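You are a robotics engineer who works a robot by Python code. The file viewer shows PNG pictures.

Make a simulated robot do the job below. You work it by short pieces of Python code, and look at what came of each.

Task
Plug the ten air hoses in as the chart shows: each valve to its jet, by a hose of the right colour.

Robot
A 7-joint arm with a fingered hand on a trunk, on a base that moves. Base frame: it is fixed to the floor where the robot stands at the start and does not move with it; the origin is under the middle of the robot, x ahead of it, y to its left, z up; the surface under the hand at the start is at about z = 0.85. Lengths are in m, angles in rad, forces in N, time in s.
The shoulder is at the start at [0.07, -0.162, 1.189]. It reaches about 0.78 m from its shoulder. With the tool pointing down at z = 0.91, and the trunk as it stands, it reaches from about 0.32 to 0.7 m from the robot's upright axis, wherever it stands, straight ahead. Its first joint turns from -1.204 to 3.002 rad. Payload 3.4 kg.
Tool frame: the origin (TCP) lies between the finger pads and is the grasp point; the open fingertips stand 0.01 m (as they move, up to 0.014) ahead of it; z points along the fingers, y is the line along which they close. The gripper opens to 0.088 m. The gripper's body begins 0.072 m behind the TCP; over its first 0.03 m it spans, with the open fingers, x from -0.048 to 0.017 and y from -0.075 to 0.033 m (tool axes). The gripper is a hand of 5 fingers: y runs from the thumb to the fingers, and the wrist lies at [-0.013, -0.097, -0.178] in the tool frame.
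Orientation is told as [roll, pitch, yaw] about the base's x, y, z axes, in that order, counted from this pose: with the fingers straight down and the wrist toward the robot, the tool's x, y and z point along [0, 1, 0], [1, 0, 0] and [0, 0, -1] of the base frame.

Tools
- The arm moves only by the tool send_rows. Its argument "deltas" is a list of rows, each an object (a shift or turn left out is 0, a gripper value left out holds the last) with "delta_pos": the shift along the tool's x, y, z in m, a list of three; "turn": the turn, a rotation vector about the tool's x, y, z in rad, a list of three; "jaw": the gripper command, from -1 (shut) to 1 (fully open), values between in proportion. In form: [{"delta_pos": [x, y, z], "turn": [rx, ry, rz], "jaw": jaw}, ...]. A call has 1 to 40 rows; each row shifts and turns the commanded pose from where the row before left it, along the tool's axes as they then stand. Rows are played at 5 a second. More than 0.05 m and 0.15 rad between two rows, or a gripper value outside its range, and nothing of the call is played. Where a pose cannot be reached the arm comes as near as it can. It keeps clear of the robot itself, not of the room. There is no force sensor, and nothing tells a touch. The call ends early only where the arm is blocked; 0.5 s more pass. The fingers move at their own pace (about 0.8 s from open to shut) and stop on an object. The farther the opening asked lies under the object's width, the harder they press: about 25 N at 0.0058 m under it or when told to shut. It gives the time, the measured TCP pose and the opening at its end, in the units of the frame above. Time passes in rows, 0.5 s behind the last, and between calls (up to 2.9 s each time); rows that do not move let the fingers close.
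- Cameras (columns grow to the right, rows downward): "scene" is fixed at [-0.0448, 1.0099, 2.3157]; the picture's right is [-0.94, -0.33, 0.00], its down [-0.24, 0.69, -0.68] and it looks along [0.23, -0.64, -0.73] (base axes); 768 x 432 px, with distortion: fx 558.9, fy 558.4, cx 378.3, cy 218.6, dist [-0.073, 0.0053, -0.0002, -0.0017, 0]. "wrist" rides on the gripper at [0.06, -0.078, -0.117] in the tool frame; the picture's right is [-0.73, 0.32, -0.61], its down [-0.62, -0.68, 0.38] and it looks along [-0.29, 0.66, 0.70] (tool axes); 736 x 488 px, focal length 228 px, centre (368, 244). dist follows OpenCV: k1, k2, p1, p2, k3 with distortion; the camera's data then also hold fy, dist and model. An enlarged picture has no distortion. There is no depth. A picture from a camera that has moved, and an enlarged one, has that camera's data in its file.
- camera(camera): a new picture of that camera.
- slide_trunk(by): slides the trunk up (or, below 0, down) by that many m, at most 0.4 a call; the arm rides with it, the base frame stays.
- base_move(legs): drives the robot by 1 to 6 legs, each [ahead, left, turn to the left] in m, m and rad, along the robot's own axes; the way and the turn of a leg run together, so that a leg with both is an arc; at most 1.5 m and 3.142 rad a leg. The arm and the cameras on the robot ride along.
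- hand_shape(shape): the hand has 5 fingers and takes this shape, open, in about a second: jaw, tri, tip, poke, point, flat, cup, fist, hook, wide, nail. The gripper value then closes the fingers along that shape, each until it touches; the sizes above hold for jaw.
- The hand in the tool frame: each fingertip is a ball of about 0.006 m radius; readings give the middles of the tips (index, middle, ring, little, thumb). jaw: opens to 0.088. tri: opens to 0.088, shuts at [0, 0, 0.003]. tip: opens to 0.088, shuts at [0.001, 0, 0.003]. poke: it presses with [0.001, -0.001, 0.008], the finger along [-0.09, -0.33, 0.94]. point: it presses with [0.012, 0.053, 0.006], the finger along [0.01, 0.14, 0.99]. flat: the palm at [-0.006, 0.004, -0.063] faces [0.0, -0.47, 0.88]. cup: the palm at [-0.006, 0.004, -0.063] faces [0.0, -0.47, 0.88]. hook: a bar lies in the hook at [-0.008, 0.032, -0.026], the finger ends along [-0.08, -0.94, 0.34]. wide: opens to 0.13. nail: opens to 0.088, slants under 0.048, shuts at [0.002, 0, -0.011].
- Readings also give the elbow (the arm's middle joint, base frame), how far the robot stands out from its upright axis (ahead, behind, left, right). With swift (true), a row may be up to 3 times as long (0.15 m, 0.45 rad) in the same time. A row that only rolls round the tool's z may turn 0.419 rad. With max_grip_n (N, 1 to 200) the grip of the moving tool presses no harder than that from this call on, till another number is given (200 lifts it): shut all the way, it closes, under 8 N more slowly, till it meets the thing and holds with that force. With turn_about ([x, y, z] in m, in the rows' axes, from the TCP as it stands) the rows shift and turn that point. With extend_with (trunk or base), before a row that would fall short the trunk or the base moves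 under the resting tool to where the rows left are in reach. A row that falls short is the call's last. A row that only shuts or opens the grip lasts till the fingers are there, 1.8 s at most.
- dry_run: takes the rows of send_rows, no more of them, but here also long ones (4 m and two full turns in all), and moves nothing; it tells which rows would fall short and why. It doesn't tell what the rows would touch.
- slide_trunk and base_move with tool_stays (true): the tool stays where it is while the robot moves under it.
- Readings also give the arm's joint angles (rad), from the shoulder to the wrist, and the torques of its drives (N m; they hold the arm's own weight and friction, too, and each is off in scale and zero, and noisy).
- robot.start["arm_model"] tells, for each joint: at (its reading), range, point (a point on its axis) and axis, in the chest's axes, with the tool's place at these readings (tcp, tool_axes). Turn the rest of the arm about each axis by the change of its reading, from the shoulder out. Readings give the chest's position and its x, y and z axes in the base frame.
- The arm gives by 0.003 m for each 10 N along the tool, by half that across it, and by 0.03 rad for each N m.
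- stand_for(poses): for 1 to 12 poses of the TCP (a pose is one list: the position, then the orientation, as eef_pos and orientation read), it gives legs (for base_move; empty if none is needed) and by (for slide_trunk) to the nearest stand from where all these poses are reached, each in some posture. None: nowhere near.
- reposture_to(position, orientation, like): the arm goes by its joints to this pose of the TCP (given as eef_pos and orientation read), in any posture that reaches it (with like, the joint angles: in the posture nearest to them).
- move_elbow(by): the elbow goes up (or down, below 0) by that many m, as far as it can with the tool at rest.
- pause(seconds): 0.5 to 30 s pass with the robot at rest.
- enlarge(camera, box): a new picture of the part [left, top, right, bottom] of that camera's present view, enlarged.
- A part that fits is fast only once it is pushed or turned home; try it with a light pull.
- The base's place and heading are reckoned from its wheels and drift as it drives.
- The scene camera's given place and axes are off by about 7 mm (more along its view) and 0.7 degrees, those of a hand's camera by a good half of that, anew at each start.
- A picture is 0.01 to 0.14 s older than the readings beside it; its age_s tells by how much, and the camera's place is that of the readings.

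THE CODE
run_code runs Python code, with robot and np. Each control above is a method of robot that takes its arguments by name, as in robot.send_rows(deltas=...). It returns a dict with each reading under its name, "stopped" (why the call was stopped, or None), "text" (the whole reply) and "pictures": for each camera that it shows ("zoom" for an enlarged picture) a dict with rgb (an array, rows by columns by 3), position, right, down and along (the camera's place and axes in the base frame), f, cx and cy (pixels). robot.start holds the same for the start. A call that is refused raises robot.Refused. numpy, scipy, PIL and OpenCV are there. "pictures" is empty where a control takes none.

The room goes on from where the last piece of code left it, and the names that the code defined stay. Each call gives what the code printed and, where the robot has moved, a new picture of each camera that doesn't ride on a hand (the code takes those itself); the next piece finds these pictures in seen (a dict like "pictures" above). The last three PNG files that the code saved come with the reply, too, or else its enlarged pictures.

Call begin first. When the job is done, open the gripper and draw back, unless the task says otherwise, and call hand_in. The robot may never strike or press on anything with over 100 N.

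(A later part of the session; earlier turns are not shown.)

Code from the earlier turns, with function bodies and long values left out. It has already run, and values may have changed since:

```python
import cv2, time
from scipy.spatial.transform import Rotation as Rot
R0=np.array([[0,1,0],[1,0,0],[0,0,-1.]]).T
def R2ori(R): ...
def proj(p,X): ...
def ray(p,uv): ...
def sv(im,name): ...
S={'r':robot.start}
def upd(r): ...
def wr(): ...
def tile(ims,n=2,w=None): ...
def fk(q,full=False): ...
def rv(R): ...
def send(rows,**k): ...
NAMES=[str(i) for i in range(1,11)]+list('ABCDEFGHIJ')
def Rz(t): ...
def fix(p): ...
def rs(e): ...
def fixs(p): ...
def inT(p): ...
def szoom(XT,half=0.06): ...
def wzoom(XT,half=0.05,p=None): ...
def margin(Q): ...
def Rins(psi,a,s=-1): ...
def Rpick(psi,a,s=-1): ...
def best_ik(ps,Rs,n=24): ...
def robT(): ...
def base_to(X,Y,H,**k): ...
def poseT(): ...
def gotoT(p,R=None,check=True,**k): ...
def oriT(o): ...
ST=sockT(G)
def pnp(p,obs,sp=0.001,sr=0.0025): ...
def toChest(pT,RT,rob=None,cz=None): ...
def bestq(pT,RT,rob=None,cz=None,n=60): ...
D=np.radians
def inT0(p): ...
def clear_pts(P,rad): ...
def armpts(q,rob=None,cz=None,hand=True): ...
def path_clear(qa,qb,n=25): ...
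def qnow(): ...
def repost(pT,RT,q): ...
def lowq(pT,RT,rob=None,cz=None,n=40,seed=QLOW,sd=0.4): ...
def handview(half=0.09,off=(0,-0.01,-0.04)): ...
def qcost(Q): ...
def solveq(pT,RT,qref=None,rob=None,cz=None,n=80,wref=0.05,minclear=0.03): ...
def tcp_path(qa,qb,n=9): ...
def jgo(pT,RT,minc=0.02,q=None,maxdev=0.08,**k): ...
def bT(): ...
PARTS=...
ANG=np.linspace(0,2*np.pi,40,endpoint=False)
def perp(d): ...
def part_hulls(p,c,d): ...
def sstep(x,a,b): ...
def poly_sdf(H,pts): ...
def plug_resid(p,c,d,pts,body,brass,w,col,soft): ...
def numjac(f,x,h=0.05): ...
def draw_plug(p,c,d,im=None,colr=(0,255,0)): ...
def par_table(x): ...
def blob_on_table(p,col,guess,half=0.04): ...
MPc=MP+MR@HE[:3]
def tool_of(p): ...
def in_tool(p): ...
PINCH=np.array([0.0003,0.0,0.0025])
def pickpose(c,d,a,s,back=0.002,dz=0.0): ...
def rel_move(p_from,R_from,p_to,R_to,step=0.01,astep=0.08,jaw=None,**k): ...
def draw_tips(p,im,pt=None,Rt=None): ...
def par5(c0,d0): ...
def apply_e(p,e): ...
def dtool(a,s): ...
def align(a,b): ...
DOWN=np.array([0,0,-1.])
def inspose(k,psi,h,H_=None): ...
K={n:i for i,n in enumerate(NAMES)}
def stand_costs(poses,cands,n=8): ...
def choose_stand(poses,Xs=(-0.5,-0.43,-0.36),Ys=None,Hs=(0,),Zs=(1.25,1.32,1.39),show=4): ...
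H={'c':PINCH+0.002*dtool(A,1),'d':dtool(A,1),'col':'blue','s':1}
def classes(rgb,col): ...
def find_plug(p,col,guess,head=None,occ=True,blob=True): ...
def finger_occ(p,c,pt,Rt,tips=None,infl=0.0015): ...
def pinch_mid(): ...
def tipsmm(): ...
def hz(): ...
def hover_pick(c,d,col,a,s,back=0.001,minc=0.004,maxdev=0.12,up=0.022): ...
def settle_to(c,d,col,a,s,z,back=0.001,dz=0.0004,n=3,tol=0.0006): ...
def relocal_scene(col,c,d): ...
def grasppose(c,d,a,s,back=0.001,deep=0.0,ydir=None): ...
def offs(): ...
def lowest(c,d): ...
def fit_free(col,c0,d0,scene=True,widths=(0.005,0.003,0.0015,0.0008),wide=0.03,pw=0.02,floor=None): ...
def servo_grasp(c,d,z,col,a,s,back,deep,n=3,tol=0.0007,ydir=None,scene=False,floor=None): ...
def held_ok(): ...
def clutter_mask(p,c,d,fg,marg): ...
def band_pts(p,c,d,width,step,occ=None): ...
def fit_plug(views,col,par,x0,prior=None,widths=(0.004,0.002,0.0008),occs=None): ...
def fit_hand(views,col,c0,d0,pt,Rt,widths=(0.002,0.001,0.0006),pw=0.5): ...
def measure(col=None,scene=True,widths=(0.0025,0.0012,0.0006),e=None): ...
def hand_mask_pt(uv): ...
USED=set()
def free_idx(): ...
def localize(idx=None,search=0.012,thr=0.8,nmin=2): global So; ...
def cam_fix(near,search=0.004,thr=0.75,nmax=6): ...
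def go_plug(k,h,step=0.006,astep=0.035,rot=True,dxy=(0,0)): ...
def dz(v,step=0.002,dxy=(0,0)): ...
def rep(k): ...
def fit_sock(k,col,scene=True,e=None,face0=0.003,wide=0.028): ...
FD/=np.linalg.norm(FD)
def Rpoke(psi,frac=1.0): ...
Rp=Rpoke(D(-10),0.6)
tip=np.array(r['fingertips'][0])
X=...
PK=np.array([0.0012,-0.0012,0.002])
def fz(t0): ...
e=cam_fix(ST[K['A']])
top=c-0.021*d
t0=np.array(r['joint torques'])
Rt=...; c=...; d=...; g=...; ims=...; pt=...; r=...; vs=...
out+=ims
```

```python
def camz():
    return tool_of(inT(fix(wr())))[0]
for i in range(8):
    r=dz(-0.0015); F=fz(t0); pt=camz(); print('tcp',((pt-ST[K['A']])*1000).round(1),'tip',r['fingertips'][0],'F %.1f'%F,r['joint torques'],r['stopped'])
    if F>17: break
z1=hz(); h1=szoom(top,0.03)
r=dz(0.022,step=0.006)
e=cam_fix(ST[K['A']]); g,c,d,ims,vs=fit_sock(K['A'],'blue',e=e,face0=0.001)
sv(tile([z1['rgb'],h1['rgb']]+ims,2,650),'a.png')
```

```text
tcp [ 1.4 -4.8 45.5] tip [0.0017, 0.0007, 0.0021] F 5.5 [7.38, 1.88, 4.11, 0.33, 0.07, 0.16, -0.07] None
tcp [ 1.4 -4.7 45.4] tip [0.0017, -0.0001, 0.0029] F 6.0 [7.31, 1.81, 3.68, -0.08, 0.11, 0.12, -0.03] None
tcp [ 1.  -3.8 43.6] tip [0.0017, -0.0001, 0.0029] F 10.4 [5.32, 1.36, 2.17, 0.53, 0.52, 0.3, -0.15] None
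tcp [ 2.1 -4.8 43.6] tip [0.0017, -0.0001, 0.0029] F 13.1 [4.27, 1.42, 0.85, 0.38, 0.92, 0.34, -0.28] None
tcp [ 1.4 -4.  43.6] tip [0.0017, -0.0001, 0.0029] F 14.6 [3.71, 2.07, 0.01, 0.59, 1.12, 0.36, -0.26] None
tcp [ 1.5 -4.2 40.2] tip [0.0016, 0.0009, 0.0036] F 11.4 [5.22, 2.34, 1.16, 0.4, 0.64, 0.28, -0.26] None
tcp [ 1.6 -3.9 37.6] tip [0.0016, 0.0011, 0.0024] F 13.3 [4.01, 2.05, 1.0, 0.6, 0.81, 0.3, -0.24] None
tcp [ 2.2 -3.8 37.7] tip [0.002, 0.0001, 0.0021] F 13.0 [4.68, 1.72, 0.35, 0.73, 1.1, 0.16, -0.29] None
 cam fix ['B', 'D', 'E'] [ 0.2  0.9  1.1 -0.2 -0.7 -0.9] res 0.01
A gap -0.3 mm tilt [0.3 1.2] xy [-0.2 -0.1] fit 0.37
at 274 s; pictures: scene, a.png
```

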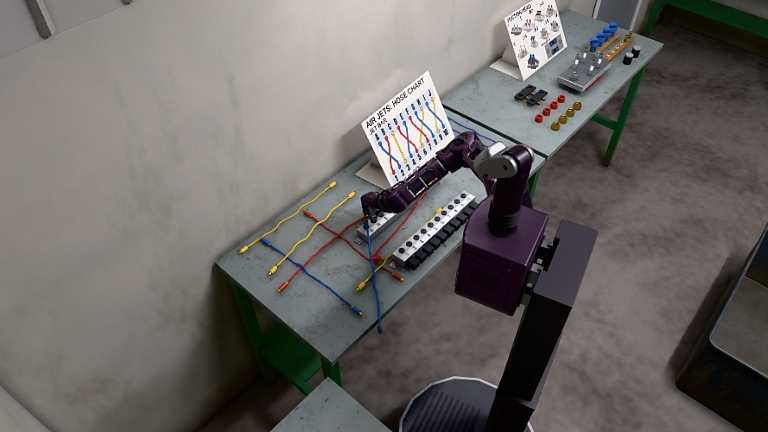

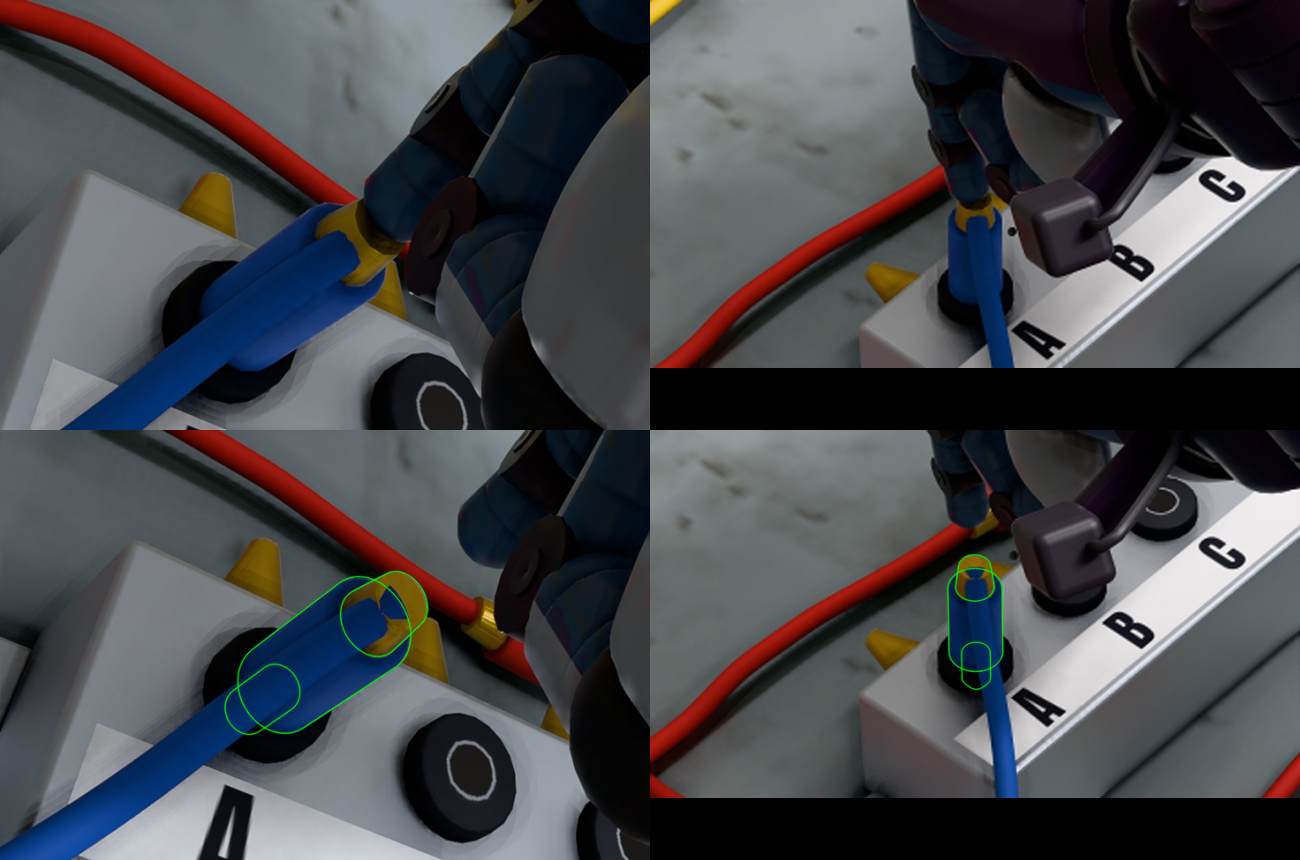

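```python
USED.add(K['A']); DONE={'A':'blue'}
r=dz(0.05,step=0.015); r=upd(robot.hand_shape(shape='tip')); r=send([{'jaw':-0.3}])
ps=inT(fixs(robot.start['pictures']['scene'])); rr=ray(ps,(380,330)); Xh=ps['position']+rr*(-0.112-ps['position'][0])/rr[0]; print(Xh)
h=szoom(Xh,0.06); sv(h['rgb'],'a.png')
H.update(c=PINCH+0.001*dtool(D(50),-1),d=dtool(D(50),-1),s=-1,col='blue')
for psi in (-60,-80):
    choose_stand([(Xh,Rins(D(psi),D(50),-1)),(Xh+[0,0,0.15],Rins(D(psi),D(50),-1)),inspose(K['2'],D(-45),0)],Xs=(-0.7,-0.62,-0.55),Ys=(0.14,),Hs=(-15,0,15,30),Zs=(1.15,1.22,1.28,1.34))
```

```text
[-0.112   0.2317 -0.0889]
here [20.   20.    0.69] [(1.15, [20.0, 20.0, 20.0]), (1.22, [20.0, 20.0, 3.34]), (1.28, [20.0, 20.0, 1.32]), (1.34, [20.0, 20.0, 1.84])]
[-0.7   0.14  0.52  1.28] [ 1.55 20.    0.24]
[-0.62  0.14  0.52  1.34] [ 2.76 20.    0.27]
[-0.7   0.14  0.52  1.34] [ 3.83 20.    0.16]
[-0.62  0.14  0.52  1.28] [ 3.98 20.    0.35]
here [20.   20.    3.89] [(1.15, [20.0, 20.0, 20.0]), (1.22, [20.0, 20.0, 3.82]), (1.28, [20.0, 20.0, 1.74]), (1.34, [20.0, 20.0, 0.71])]
[-0.7   0.14  0.52  1.28] [ 5.62 20.    0.18]
[-0.62  0.14  0.52  1.34] [ 6.67 20.    0.21]
[-0.7   0.14  0.26  1.22] [ 6.72 20.    0.59]
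[-0.62  0.14  0.26  1.34] [20.   20.    0.16]
at 278 s; pictures: scene, a.png
```

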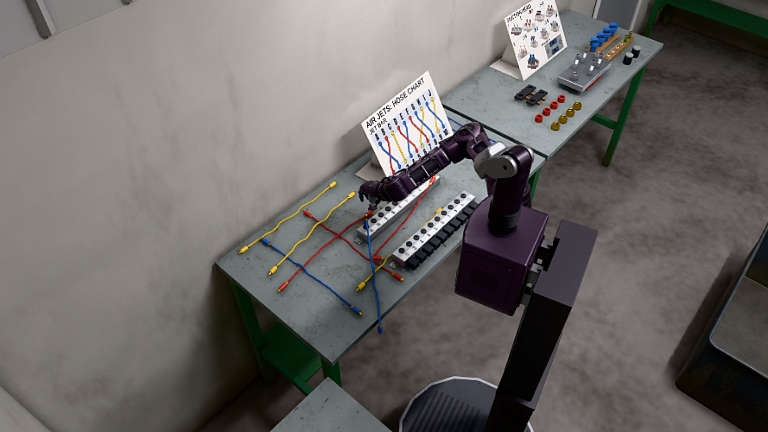

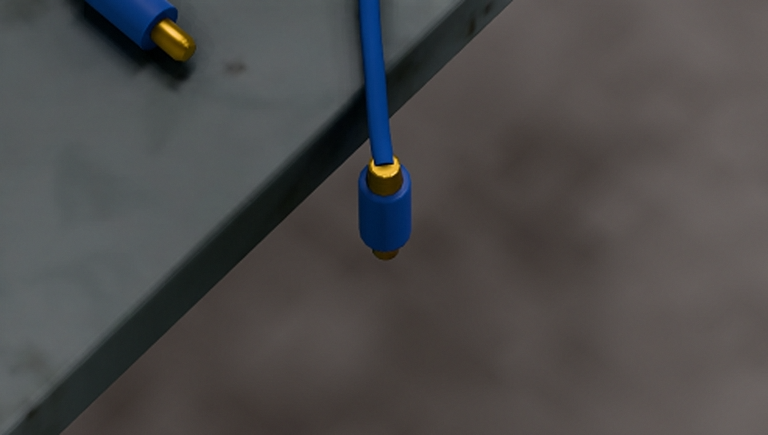

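```python
base_to(-0.60,0.12,0.40); bT()
p=localize()
r=jgo([-0.12,0.16,0.06],Rins(D(10),D(20),-1),maxdev=0.15); bT()
p=inT(fix(wr())); cand=[ps['position']+rr*(x-ps['position'][0])/rr[0] for x in (-0.10,-0.12,-0.14,-0.16)]
z=wzoom(cand[1],0.06,p); im=z['rgb'].copy()
for X in cand: print(X,proj(z,X)); cv2.circle(im,tuple(proj(z,X)[0].round().astype(int).tolist()),3,(0,255,0),-1)
sv(tile([p['rgb'],im],2),'a.png')
```

```text
base [-0.6005  0.1253  0.389 ] None
t 280.2 T [0.0066 0.0884 0.1039] ori [ 0.057 -0.201 -0.035] w 0.0296 q [ 1.33  0.97 -1.87  1.84  0.34 -1.11  1.82] cz 1.3241 
localized ['1', '2', '3', '4', '5', '6', '7', '8'] res 0.01 shift [ 0.6 -0.3 -1.9] turn [-2.6 -0.3  0.2]
jgo q [ 0.94  1.01 -1.58  2.05  0.27 -0.92  1.82] margin 0.46 dev 0.010 clear ('table', 0.097)
t 281.8 T [-0.1214  0.1603  0.0614] ori [0.348 0.002 0.174] w 0.0296 q [ 0.88  1.   -1.51  2.05  0.28 -0.94  1.78] cz 1.3261 
[-0.1     0.2188 -0.1175] [[476.4053 305.1363]]
[-0.12    0.2404 -0.0698] [[367.9382 243.6529]]
[-0.14    0.2619 -0.0221] [[212.3352 155.4511]]
[-0.16    0.2835  0.0256] [[-29.6585  18.2796]]
at 282 s; pictures: scene, a.png
```

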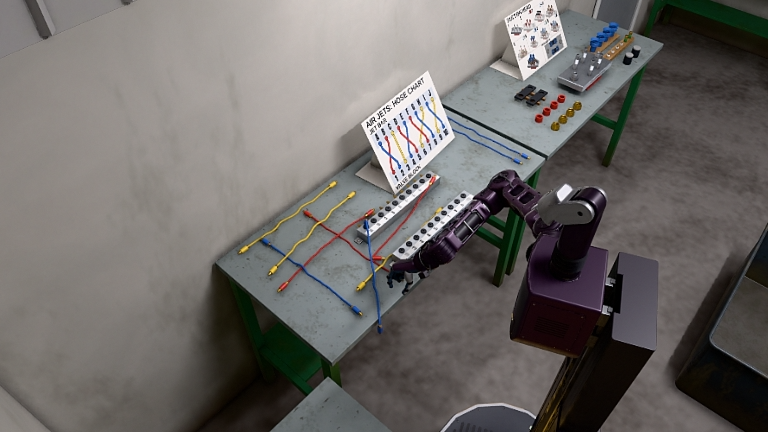

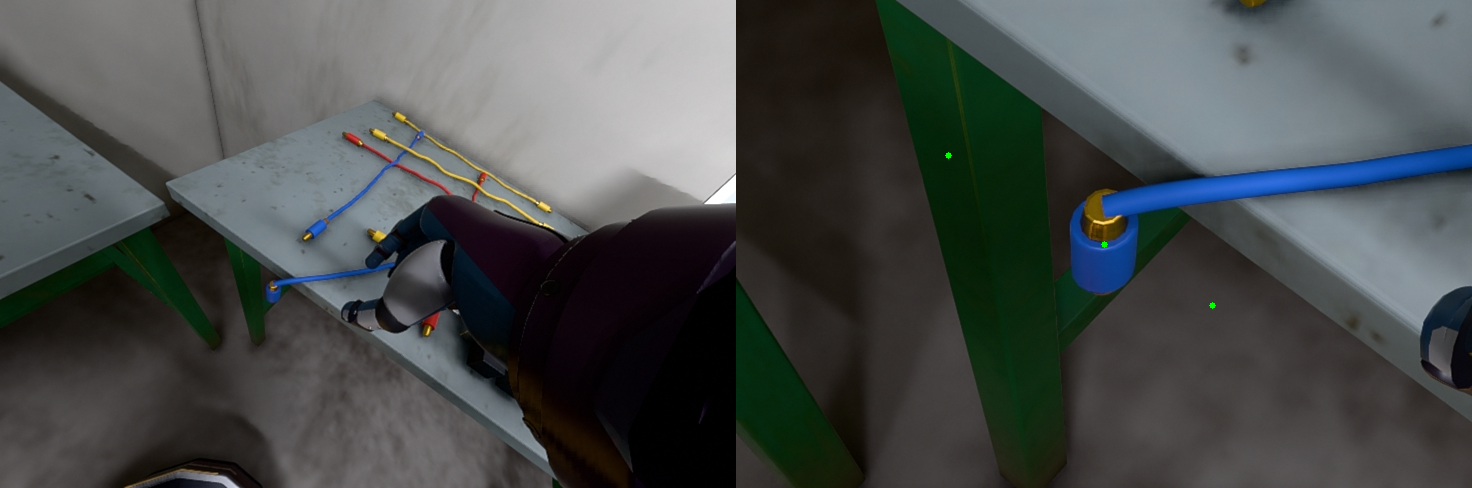

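```python
c,d,z,ims=fit_free('blue',[-0.12,0.2404,-0.0698],[0,0,-1],wide=0.04)
A=D(42); yd=np.array([0,1.,0])
pg,Rg,ct=grasppose(c,d,A,1,0.002,0.002,yd); print(R2ori(Rg),np.linalg.norm(rv(Rg.T@Rins(D(90),A,1))))
choose_stand([(pg,Rg),(pg+[-0.03,0,0.12],Rg),(np.array([0,-0.038,0.013]),Rg)],Xs=(-0.62,-0.55,-0.5),Ys=(0.12,),Hs=(22,35),Zs=(1.22,1.28,1.33))
sv(tile(ims,2,600),'a.png')
```

```text
free plug [-0.1203  0.2398 -0.0664] [ 0.005 -0.01  -1.   ] fit 0.49 low -46.0
[-0.7381  0.0103  1.5707] 0.0114634762710052
here [0.12 0.61 0.07] [(1.22, [0.35, 20.0, 0.16]), (1.28, [0.17, 1.05, 0.09]), (1.33, [0.11, 0.58, 0.07])]
[-0.62  0.12  0.38  1.33] [0.1  0.45 0.07]
[-0.6   0.13  0.39  1.33] [0.11 0.58 0.07]
[-0.6   0.13  0.39  1.33] [0.12 0.61 0.07]
[-0.62  0.12  0.61  1.33] [0.1  0.62 0.1 ]
at 282 s; pictures: a.png
```

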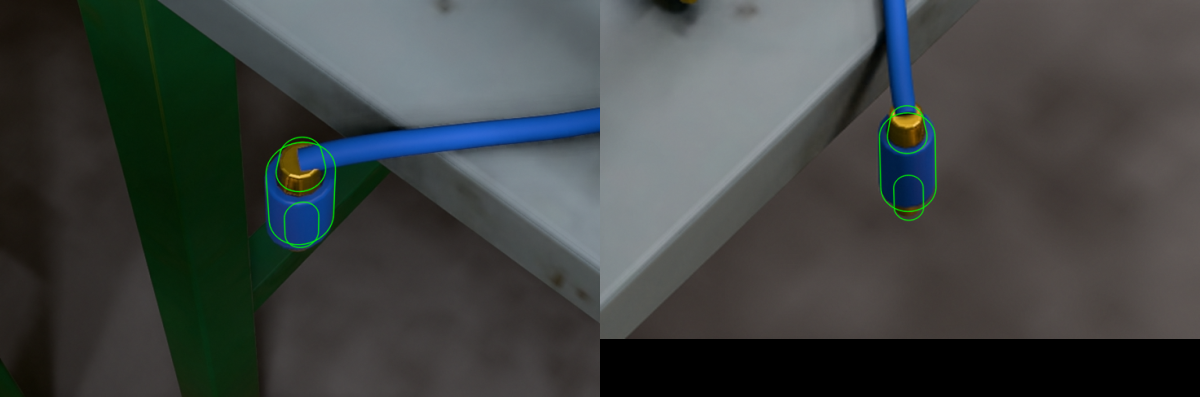

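```python
r=jgo([-0.15,0.22,0.04],Rins(D(60),D(10),1),maxdev=0.1)
r=jgo(pg+[-0.04,0,0.04],Rg,minc=0.01); r=gotoT(pg+[-0.022,0,0.003],Rg,step=0.01); bT()
c,d,z,ims=fit_free('blue',c,d,scene=False)
ims+=servo_grasp(c,d,z,'blue',A,1,0.002,0.002,n=3,ydir=yd); bT()
sv(tile(ims+[szoom(c,0.04)['rgb']],3,520),'a.png')
```

```text
jgo q [ 1.08  0.77 -1.75  1.97  0.37 -0.91  0.93] margin 0.50 dev 0.006 clear ('table', 0.087)
jgo q [ 0.52  0.66 -1.38  1.81 -0.25 -0.77  0.25] margin 0.65 dev 0.011 clear ('table', 0.054)
t 286.2 T [-0.1408  0.2399 -0.0589] ori [-0.737  0.007  1.572] w 0.0296 q [ 0.48  0.59 -1.33  1.61 -0.3  -0.62  0.26] cz 1.3252 
free plug [-0.1164  0.2417 -0.0689] [-0.057 -0.035 -0.998] fit 0.18 low -48.6
 off [-15.1   4.3  20.9] ang 0.07
free plug [-0.1182  0.2419 -0.0687] [-0.038 -0.017 -0.999] fit 0.25 low -48.4
 off [ 0.9 -1.5 -1.6] ang 0.03
free plug [-0.1197  0.2418 -0.067 ] [-0.017 -0.021 -1.   ] fit 0.23 low -46.7
 off [ 0.5 -0.1 -1. ] ang 0.05
free plug [-0.1189  0.2412 -0.0689] [-0.035 -0.018 -0.999] fit 0.26 low -48.6
out -0.5 along 2.3 tcp z -0.0645
t 290.3 T [-0.1184  0.2412 -0.0645] ori [-0.673  0.038  1.574] w 0.0296 q [ 0.58  0.58 -1.38  1.53 -0.11 -0.57  0.2 ] cz 1.3252
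at 290 s; pictures: scene, a.png
```

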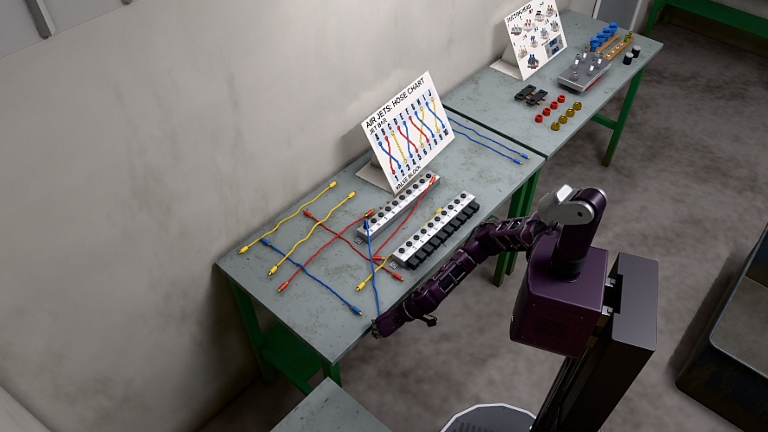

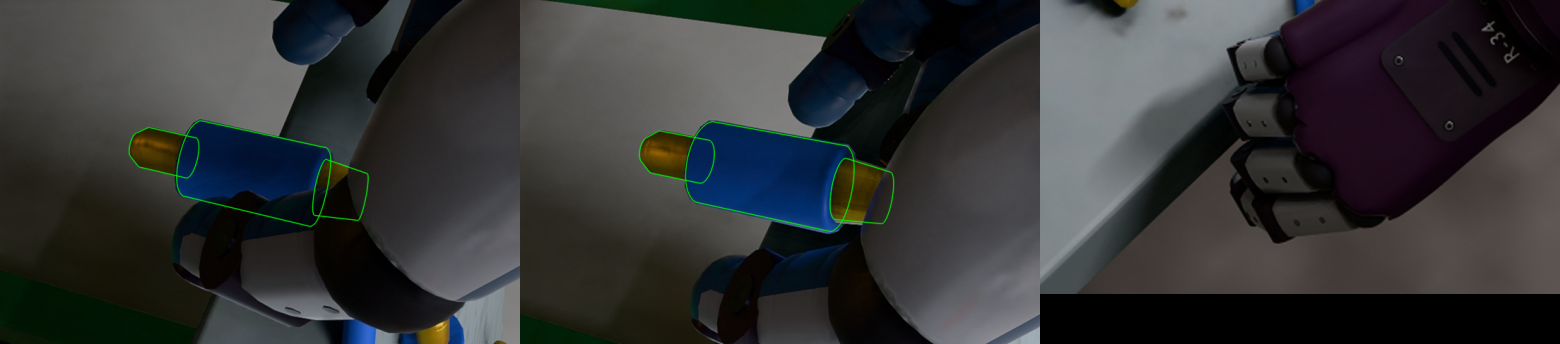

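```python
n_=np.array([-np.cos(A),0,np.sin(A)]); r=send([{'delta_pos':(0.0016*n_).tolist()}])
c,d,z,ims=fit_free('blue',c,d,scene=False,widths=(0.003,0.0015,0.0008)); pt,Rt=tool_of(z); H.update(c=Rt.T@(c-pt),d=Rt.T@d); print(offs(),H['c'])
r=send([{'jaw':-1},{},{}],max_grip_n=11); measure(scene=False); out=ims+H['ims']; print(tipsmm())
pt,Rt=poseT(); r=gotoT(pt+[0,0,0.06],step=0.008); measure(scene=False); out+=H['ims']
sv(tile(out,3,520),'a.png')
```

```text
free plug [-0.1184  0.2409 -0.0691] [-0.016 -0.031 -0.999] fit 0.25 low -48.8
out -3.6 along 1.6 [ 0.0041 -0.0004  0.0015]
plug c [-0.1224  0.2472 -0.0704] d [ 0.218  0.046 -0.975] err 0.50 | tool c [ 7.9  5.9 -0. ] d [0.437 0.083 0.896] a 26.0 w 0.0003 out -8.0 along 1.6
[[1.6, 4.7, 4.0], [-7.0, -3.2, -46.4], [1.4, -5.3, 1.2]]
plug c [-0.1277  0.2431 -0.0077] d [-0.237  0.007 -0.972] err 0.20 | tool c [ 9.7  2.1 -4.6] d [0.791 0.046 0.61 ] a 52.3 w 0.0018 out -11.4 along 3.2
at 295 s; pictures: scene, a.png
```

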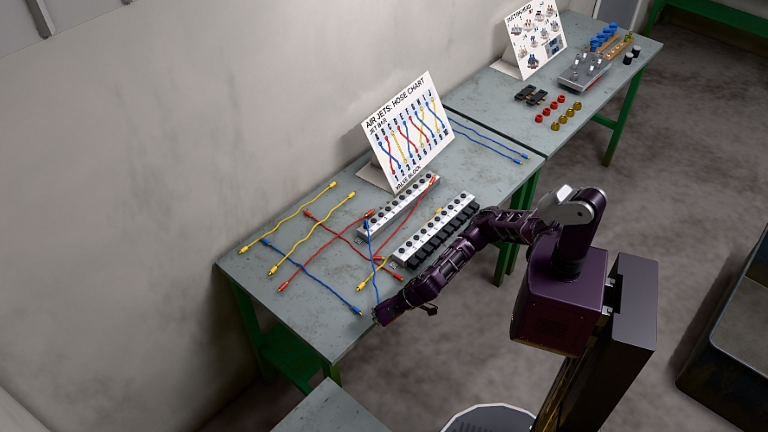

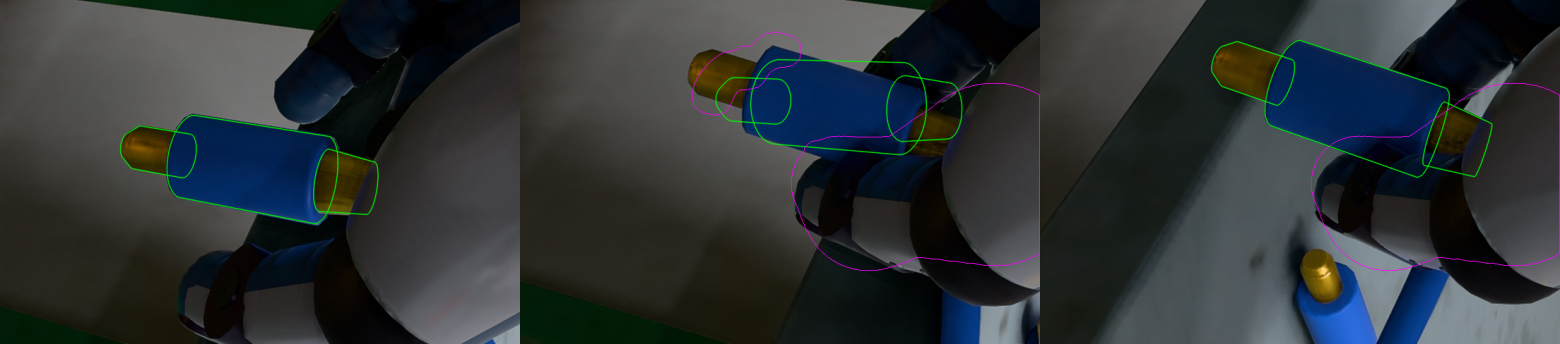

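```python
r=gotoT(pt+[0,0,0.002],step=0.008); r=send([{'jaw':-0.3},{},{},{}]); pt,Rt=poseT()
r=gotoT(pt+[-0.022,0,0.002],step=0.006); r=upd(robot.pause(seconds=6))
c,d,z,ims=fit_free('blue',[-0.1184,0.2409,-0.069],[0,0,-1],scene=False,widths=(0.008,0.005,0.003,0.0015,0.0008),wide=0.04)
sv(tile(ims+[szoom(c,0.04)['rgb']],2,600),'a.png')
```

```text
free plug [-0.1209  0.2428 -0.0705] [-0.029 -0.028 -0.999] fit 0.20 low -50.2
at 307 s; pictures: scene, a.png
```

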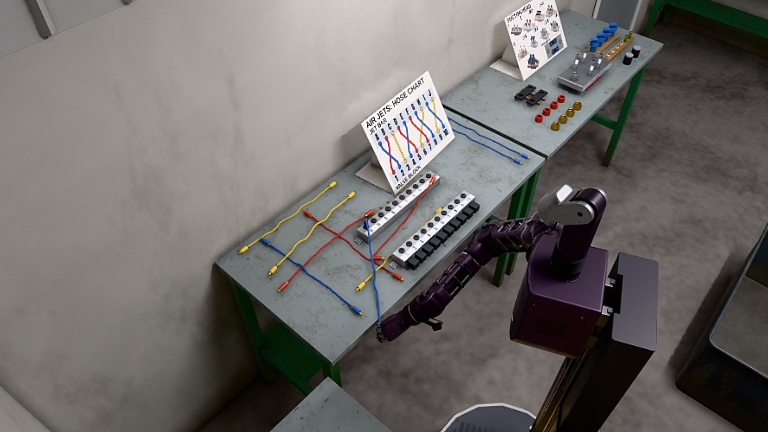

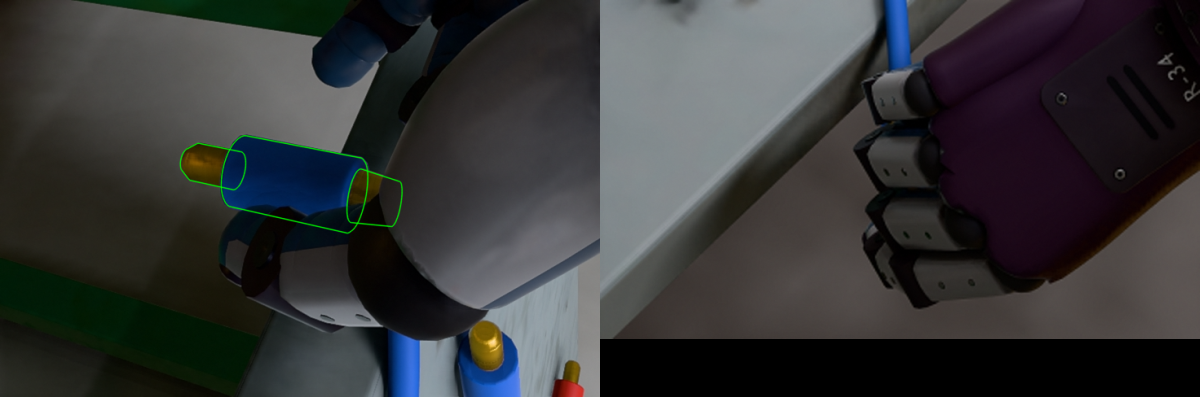

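```python
A=D(48)
ims=servo_grasp(c,d,z,'blue',A,1,0.002,0.0002,n=3,ydir=yd); bT()
r=send([{'jaw':-1},{},{}],max_grip_n=3); measure(scene=False); print(tipsmm()); out=ims+H['ims']
sv(tile(out,2,600),'a.png')
```

```text
off [-11.4   2.   15.3] ang 0.14
free plug [-0.1215  0.242  -0.0691] [-0.024 -0.021 -0.999] fit 0.20 low -48.8
 off [ 0.8 -0.2 -0.6] ang 0.01
free plug [-0.1207  0.2434 -0.0708] [-0.032 -0.029 -0.999] fit 0.22 low -50.5
 off [-0.5 -0.  -0.7] ang 0.00
out -0.4 along 1.2 tcp z -0.0676
t 308.5 T [-0.1212  0.2448 -0.0672] ori [-0.806  0.028  1.571] w 0.0326 q [ 0.48  0.54 -1.31  1.51 -0.39 -0.59  0.26] cz 1.3249 
plug c [-0.1236  0.2487 -0.0657] d [ 0.215  0.338 -0.916] err 0.45 | tool c [-0.4  5.1 -2.7] d [0.507 0.366 0.781] a 33.0 w 0.0085 out -2.2 along -2.6
[[1.9, 3.5, 1.5], [-6.8, -2.6, -44.2], [-0.2, -9.5, 0.8]]
at 311 s; pictures: scene, a.png
```

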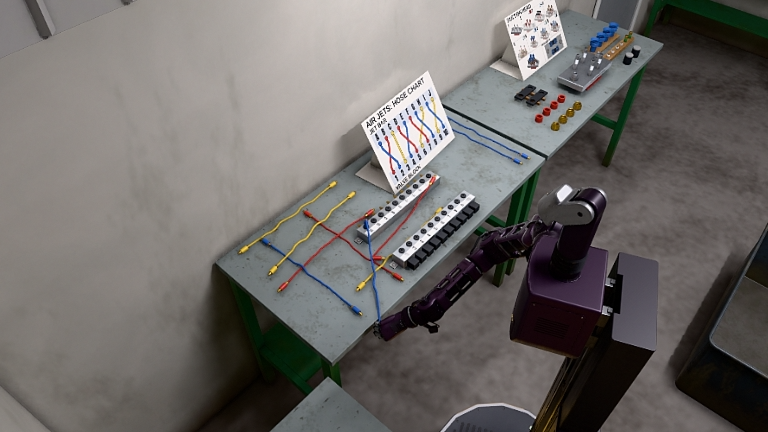

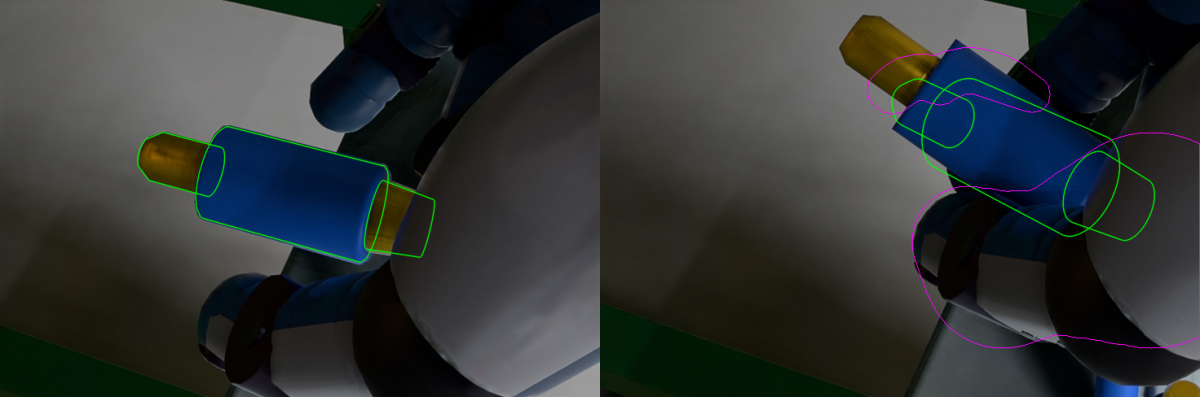

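```python
r=send([{'jaw':-0.3},{},{},{}]); r=upd(robot.pause(seconds=8))
RS=[1.0]
def part_hulls(p,c,d):
    u,v=perp(d); circ=(np.outer(np.cos(ANG),u)+np.outer(np.sin(ANG),v))*RS[0]; out=[]
    for nm,rings in PARTS:
        X=np.concatenate([c+t*d+r*circ for t,r in rings]); uv=proj(p,X).astype(np.float32)
        out.append(cv2.convexHull(uv)[:,0])
    return out
c,d,z,ims=fit_free('blue',c,[0,0,-1],scene=False,widths=(0.005,0.003,0.0015,0.0008,0.0005)); pt,Rt=tool_of(z); H.update(c=Rt.T@(c-pt),d=Rt.T@d); print(offs(),H['c']*1000)
p5=par5(c,d)
def par6(x): RS[0]=1+x[5]*0.05; return p5(x)
x,e=fit_plug([z],'blue',par6,np.zeros(6),lambda x:x*0.02,(0.001,0.0006,0.0004),[finger_occ(z,c,pt,Rt)]); c2,d2=par6(x); H.update(c=Rt.T@(c2-pt),d=Rt.T@d2); print('free radius',RS,e,offs(),H['c']*1000)
g=np.clip(z['rgb'].astype(float)*1.8,0,255).astype(np.uint8); im=draw_tips(z,draw_plug(z,c2,d2,g.copy())); RS[0]=1.0
sv(tile([im,g],2),'a.png')
```

```text
free plug [-0.1206  0.2434 -0.0707] [-0.034 -0.019 -0.999] fit 0.31 low -50.4
out -0.3 along 1.1 [1.2903 0.0242 3.0114]
free radius [np.float64(1.0275520292058775)] 0.26334821575709616 out 1.0 along 1.4 [0.7569 0.7956 4.1689]
at 321 s; pictures: scene, a.png
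```

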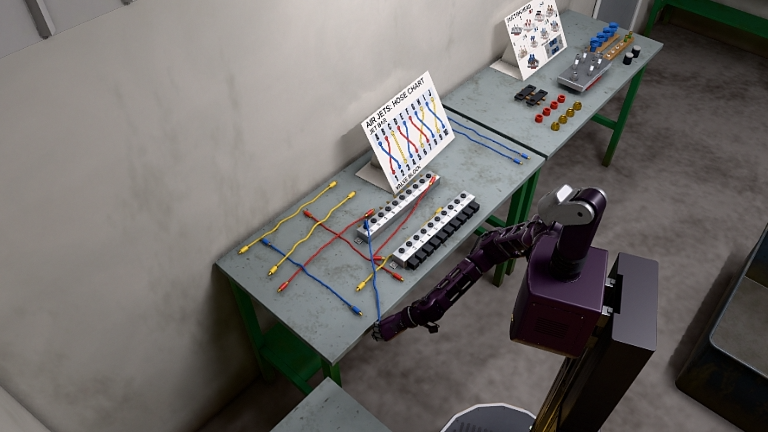

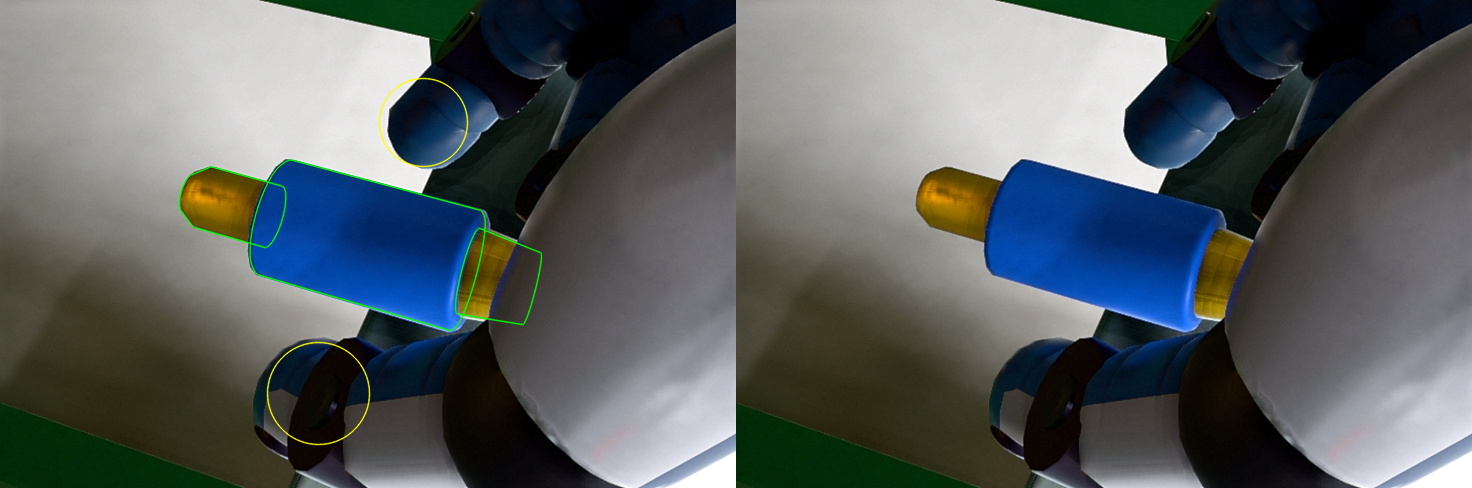

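```python
def bright(im,k=1.8): return np.clip(im.astype(float)*k,0,255).astype(np.uint8)
out=[]
for j in (-0.5,-0.59,-0.68,-0.77,-0.86):
    r=send([{'jaw':j},{},{}],max_grip_n=11); z=hz(); out.append(draw_tips(z,bright(z['rgb']))); print(j,r['grip_width'],tipsmm())
sv(tile(out,3,520),'a.png')
```

```text
-0.5 0.0184 [[0.6, 16.2, 4.5], [-6.7, -2.9, -40.1], [-0.3, -16.7, 3.6]]
-0.59 0.0166 [[0.1, 15.3, 3.1], [-6.7, -2.9, -40.1], [0.4, -15.3, 2.7]]
-0.68 0.0124 [[-0.1, 12.7, 3.6], [-6.7, -2.9, -40.1], [0.5, -14.1, 3.2]]
-0.77 0.008 [[0.7, 4.5, 1.6], [-8.0, -3.4, -44.8], [0.4, -8.0, 1.9]]
-0.86 0.0072 [[1.1, 5.6, 1.6], [-7.3, -3.1, -43.8], [0.4, -8.0, 1.9]]
at 326 s; pictures: scene, a.png
```

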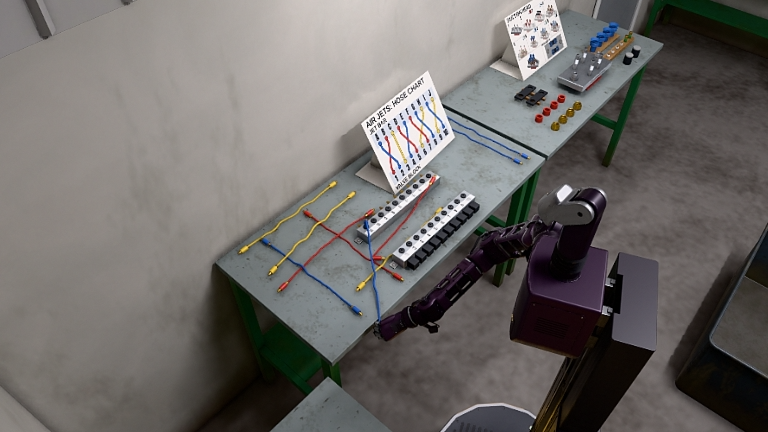

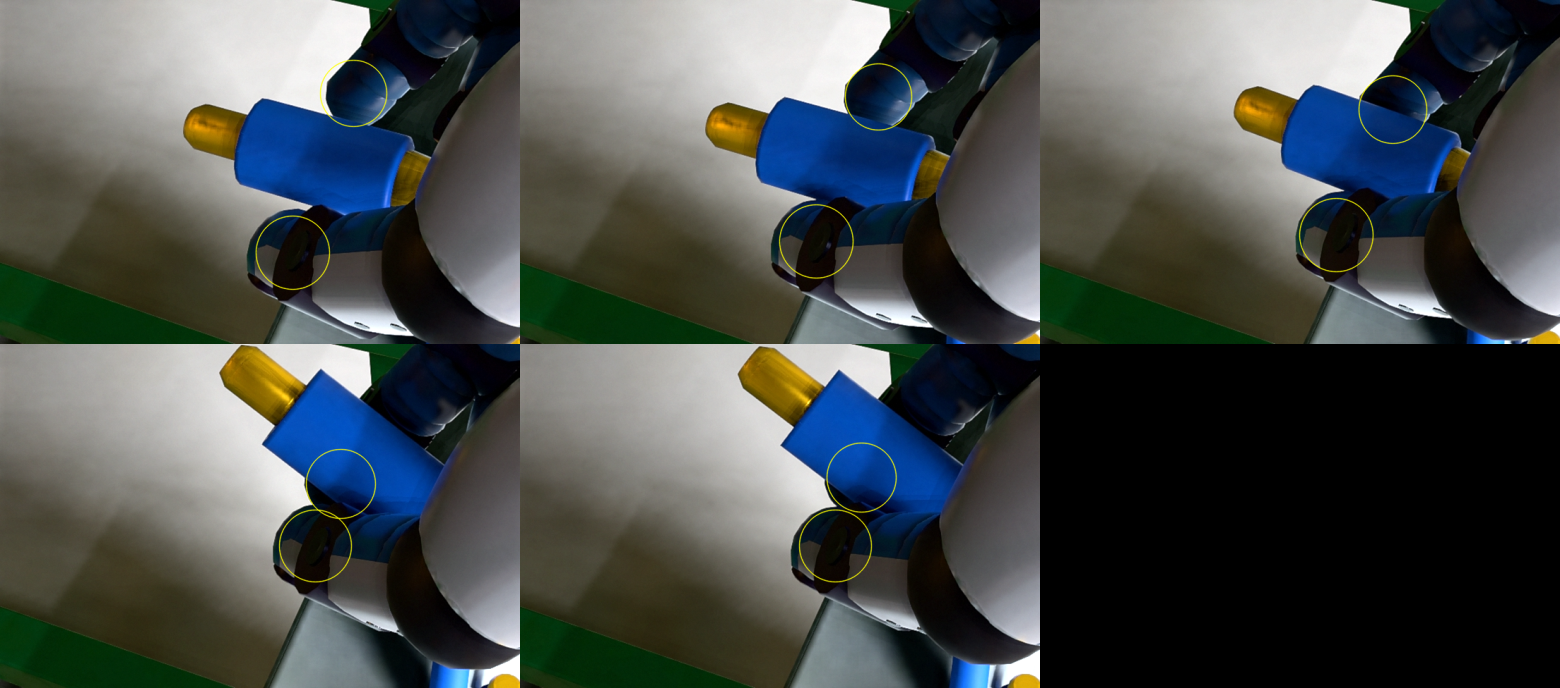

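```python
RAY=-MPc/np.linalg.norm(MPc)
def see_in_hand(col,c,d):
    c,d,z,ims=fit_free(col,c,d,scene=False,widths=(0.005,0.003,0.0015,0.0008,0.0005)); pt,Rt=tool_of(z); H.update(c=Rt.T@(c-pt),d=Rt.T@d); print(offs(),(H['c']*1000).round(1)); return c,d,z,ims
r=send([{'jaw':-0.3},{},{},{'delta_pos':(-0.003*RAY).tolist()}]); r=upd(robot.pause(seconds=8))
c,d,z,ims=see_in_hand('blue',c,[0,0,-1])
out=[]
for j in (-0.59,-0.68,-0.77,-1):
    r=send([{'jaw':j},{},{}],max_grip_n=11); z=hz(); out.append(draw_tips(z,bright(z['rgb']))); print(j,r['grip_width'],tipsmm())
measure(scene=False)
sv(tile(out,2,520),'a.png')
```

```text
free plug [-0.1202  0.244  -0.071 ] [-0.036 -0.018 -0.999] fit 0.28 low -50.7
out 1.1 along 2.6 [1.5 1.4 5.1]
-0.59 0.016 [[0.6, 12.4, 3.2], [-7.0, -3.2, -46.5], [0.5, -13.8, 2.3]]
-0.68 0.0108 [[-0.3, 11.8, 2.8], [-6.3, -3.2, -44.6], [1.2, -11.6, 3.1]]
-0.77 0.0104 [[0.1, 11.3, 2.8], [-6.7, -1.7, -48.7], [0.8, -10.9, 2.0]]
-1 0.0109 [[1.0, 10.2, 3.3], [-7.1, -1.4, -47.8], [0.8, -10.9, 2.0]]
plug c [-0.1237  0.2442 -0.0704] d [-0.123 -0.023 -0.992] err 0.16 | tool c [3.5 1.5 2.2] d [0.802 0.006 0.597] a 53.4 w 0.0109 out -2.2 along 2.4
at 346 s; pictures: scene, a.png
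```

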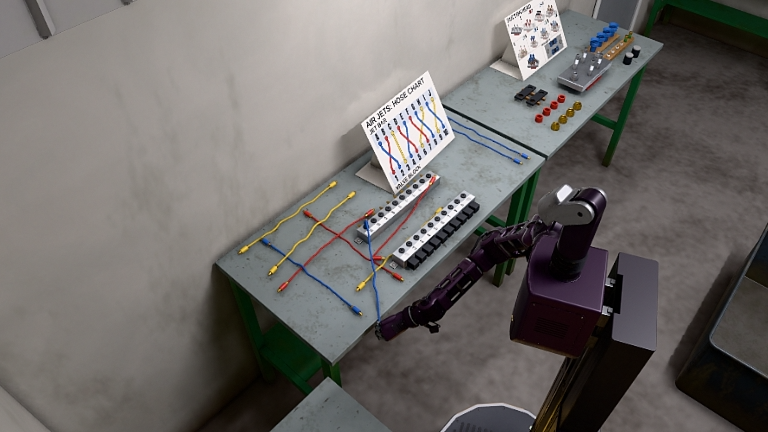

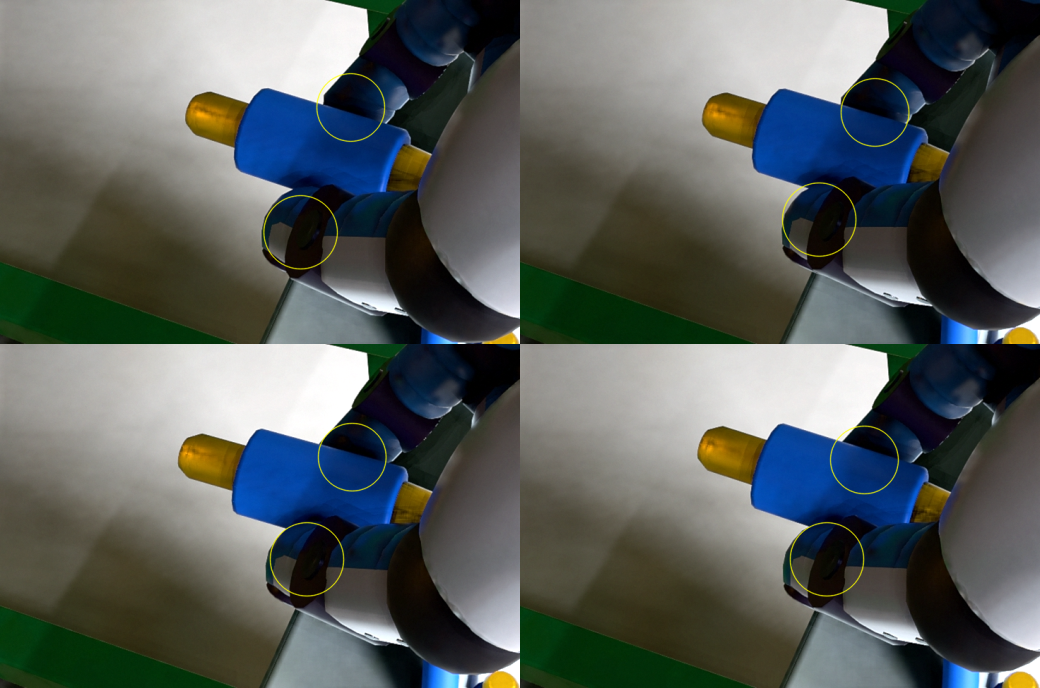

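```python
pt,Rt=poseT(); r=gotoT(pt+[0,-0.02,0.07],step=0.006); measure(scene=False); out=list(H['ims'])
r=gotoT([-0.08,0.15,0.07],step=0.008); measure(scene=False)
Ri=inspose(K['2'],D(90),0.05)[1]
r=gotoT([0.05,-0.07,0.07],Ri,step=0.008,astep=0.03); measure(scene=False); bT()
r=gotoT(inspose(K['2'],D(90),0.04)[0],Ri,step=0.008); bT(); p=localize(); measure(scene=False); out+=H['ims']
sv(tile(out+[p['rgb'],szoom([0.06,0.02,0.0],0.12)['rgb']],2,650),'a.png')
```

```text
plug c [-0.1255  0.2259 -0.0003] d [-0.133 -0.002 -0.991] err 0.20 | tool c [3.4 2.2 2.7] d [0.808 0.026 0.589] a 53.9 w 0.0105 out -1.7 along 2.6
plug c [-0.0745  0.1554  0.0672] d [ 0.459  0.102 -0.883] err 0.61 | tool c [-2.8  5.6  5.1] d [0.32  0.127 0.939] a 18.8 w 0.0028 out 3.7 along 2.2
plug c [ 0.0614 -0.0644  0.0612] d [ 0.123  0.328 -0.937] err 0.61 | tool c [-8.6  7.4 12.7] d [0.169 0.448 0.878] a 10.9 w 0.0022 out 10.6 along 10.7
t 359.9 T [ 0.049  -0.0695  0.0723] ori [-0.332  0.13   1.571] w 0.0022 q [ 1.23  1.1  -1.73  1.03  2.29 -0.75 -1.78] cz 1.3258 
t 362.3 T [-0.0077 -0.0397  0.0652] ori [-0.325  0.125  1.572] w 0.0019 q [ 1.27  1.23 -1.82  1.43  2.08 -0.55 -1.48] cz 1.3258 
localized ['2', '3', '4', '5', 'B', 'C', 'D'] res 0.09 shift [-1.6 -2.7 -1.1] turn [-0.1 -1.   0.8]
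plug c [-0.0021 -0.0394  0.0604] d [ 0.229  0.436 -0.87 ] err 0.19 | tool c [-4.7  0.3  5. ] d [0.04  0.539 0.841] a 2.7 w 0.0019 out 5.2 along 2.1
at 365 s; pictures: scene, a.png
```

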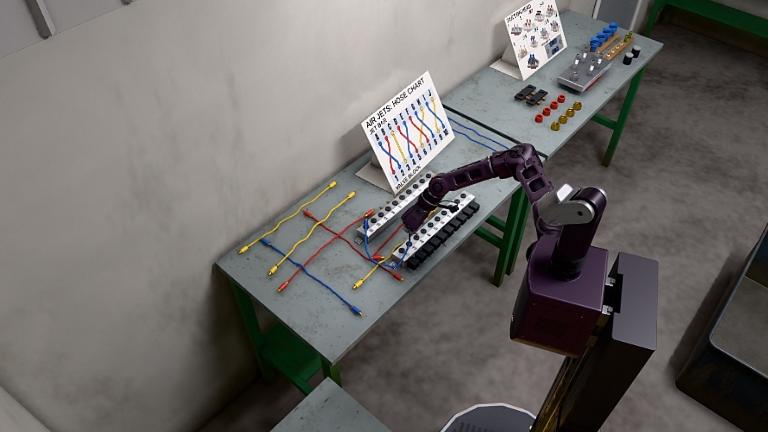

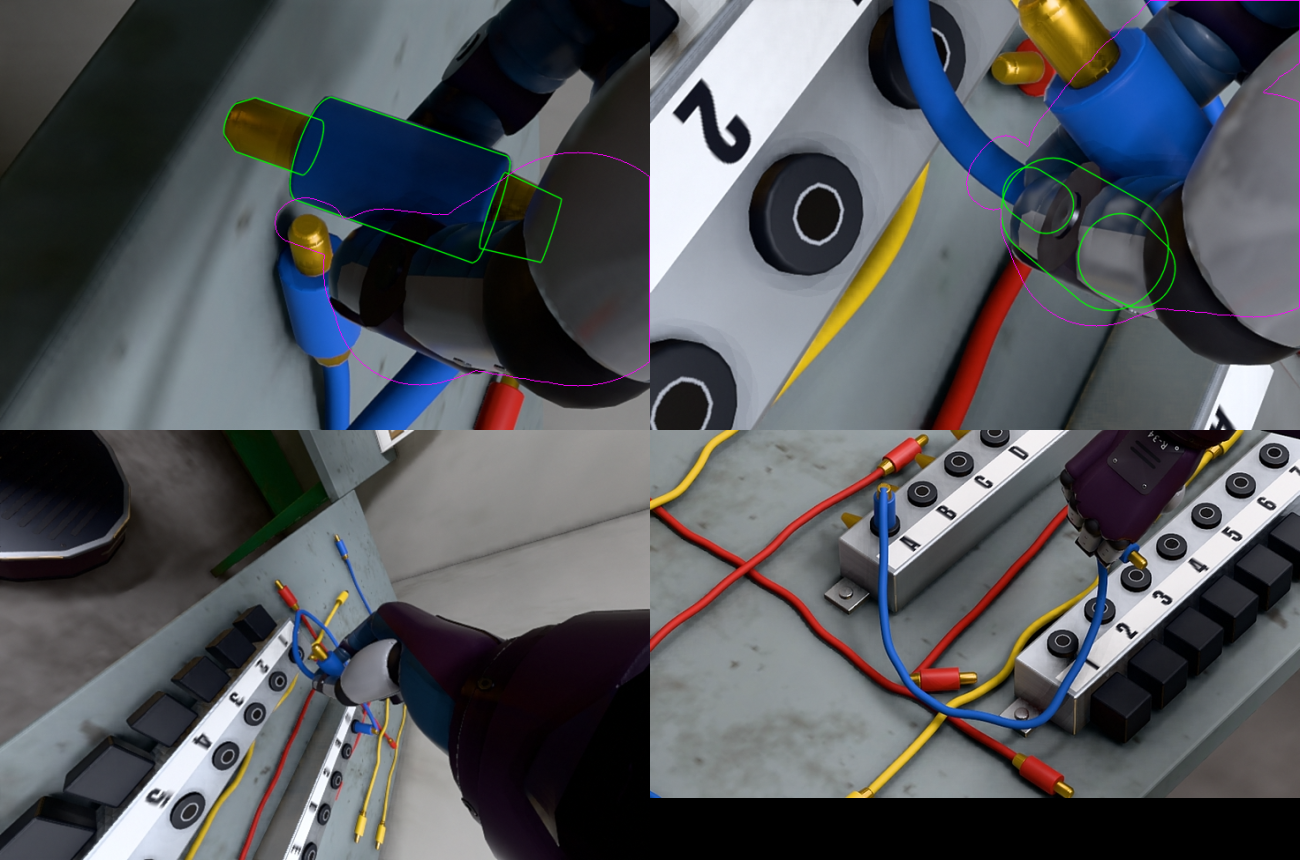

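```python
r=gotoT([0.0,0.03,0.10],step=0.01)
r=upd(robot.base_move(legs=[[0.13,-0.06,-0.1]],tool_stays=True)); print(robT(),r['stopped'])
r=jgo([0.04,0.12,0.08],Rz(D(30))@R0); r=jgo([0.09,0.18,0.05],Rz(D(-35))@R0); bT()
sv(tile([hz()['rgb'],wr()['rgb'],szoom([0.08,0.12,0.0],0.12)['rgb']],3,520),'a.png')
```

```text
[-0.456   0.1125  0.286 ] None
jgo q [ 1.2   0.88 -1.76  1.97  0.5  -0.94  1.26] margin 0.47 dev 0.014 clear ('valve', 0.085)
jgo q [ 1.49  0.19 -2.26  1.39 -2.09  1.29 -0.75] margin 0.13 dev 0.186 clear ('table', 0.054)
Traceback (most recent call last):
  File "code81", line 4, in <module>
    r=jgo([0.04,0.12,0.08],Rz(D(30))@R0); r=jgo([0.09,0.18,0.05],Rz(D(-35))@R0); bT()
                                            ~~~^^^^^^^^^^^^^^^^^^^^^^^^^^^^^^^^
  File "code25", line 26, in jgo
    if min(pc.values())<minc or dev>maxdev: raise RuntimeError('path: %s dev %.3f'%(pc,dev))
                                            ^^^^^^^^^^^^^^^^^^^^^^^^^^^^^^^^^^^^^^^^^^^^^^^^
RuntimeError: path: {'table': 0.054, 'valve': 0.117, 'jet': 0.145, 'wall': 0.347, 'ltable': 0.201, 'chart': 0.344} dev 0.186
at 373 s; pictures: scene
```

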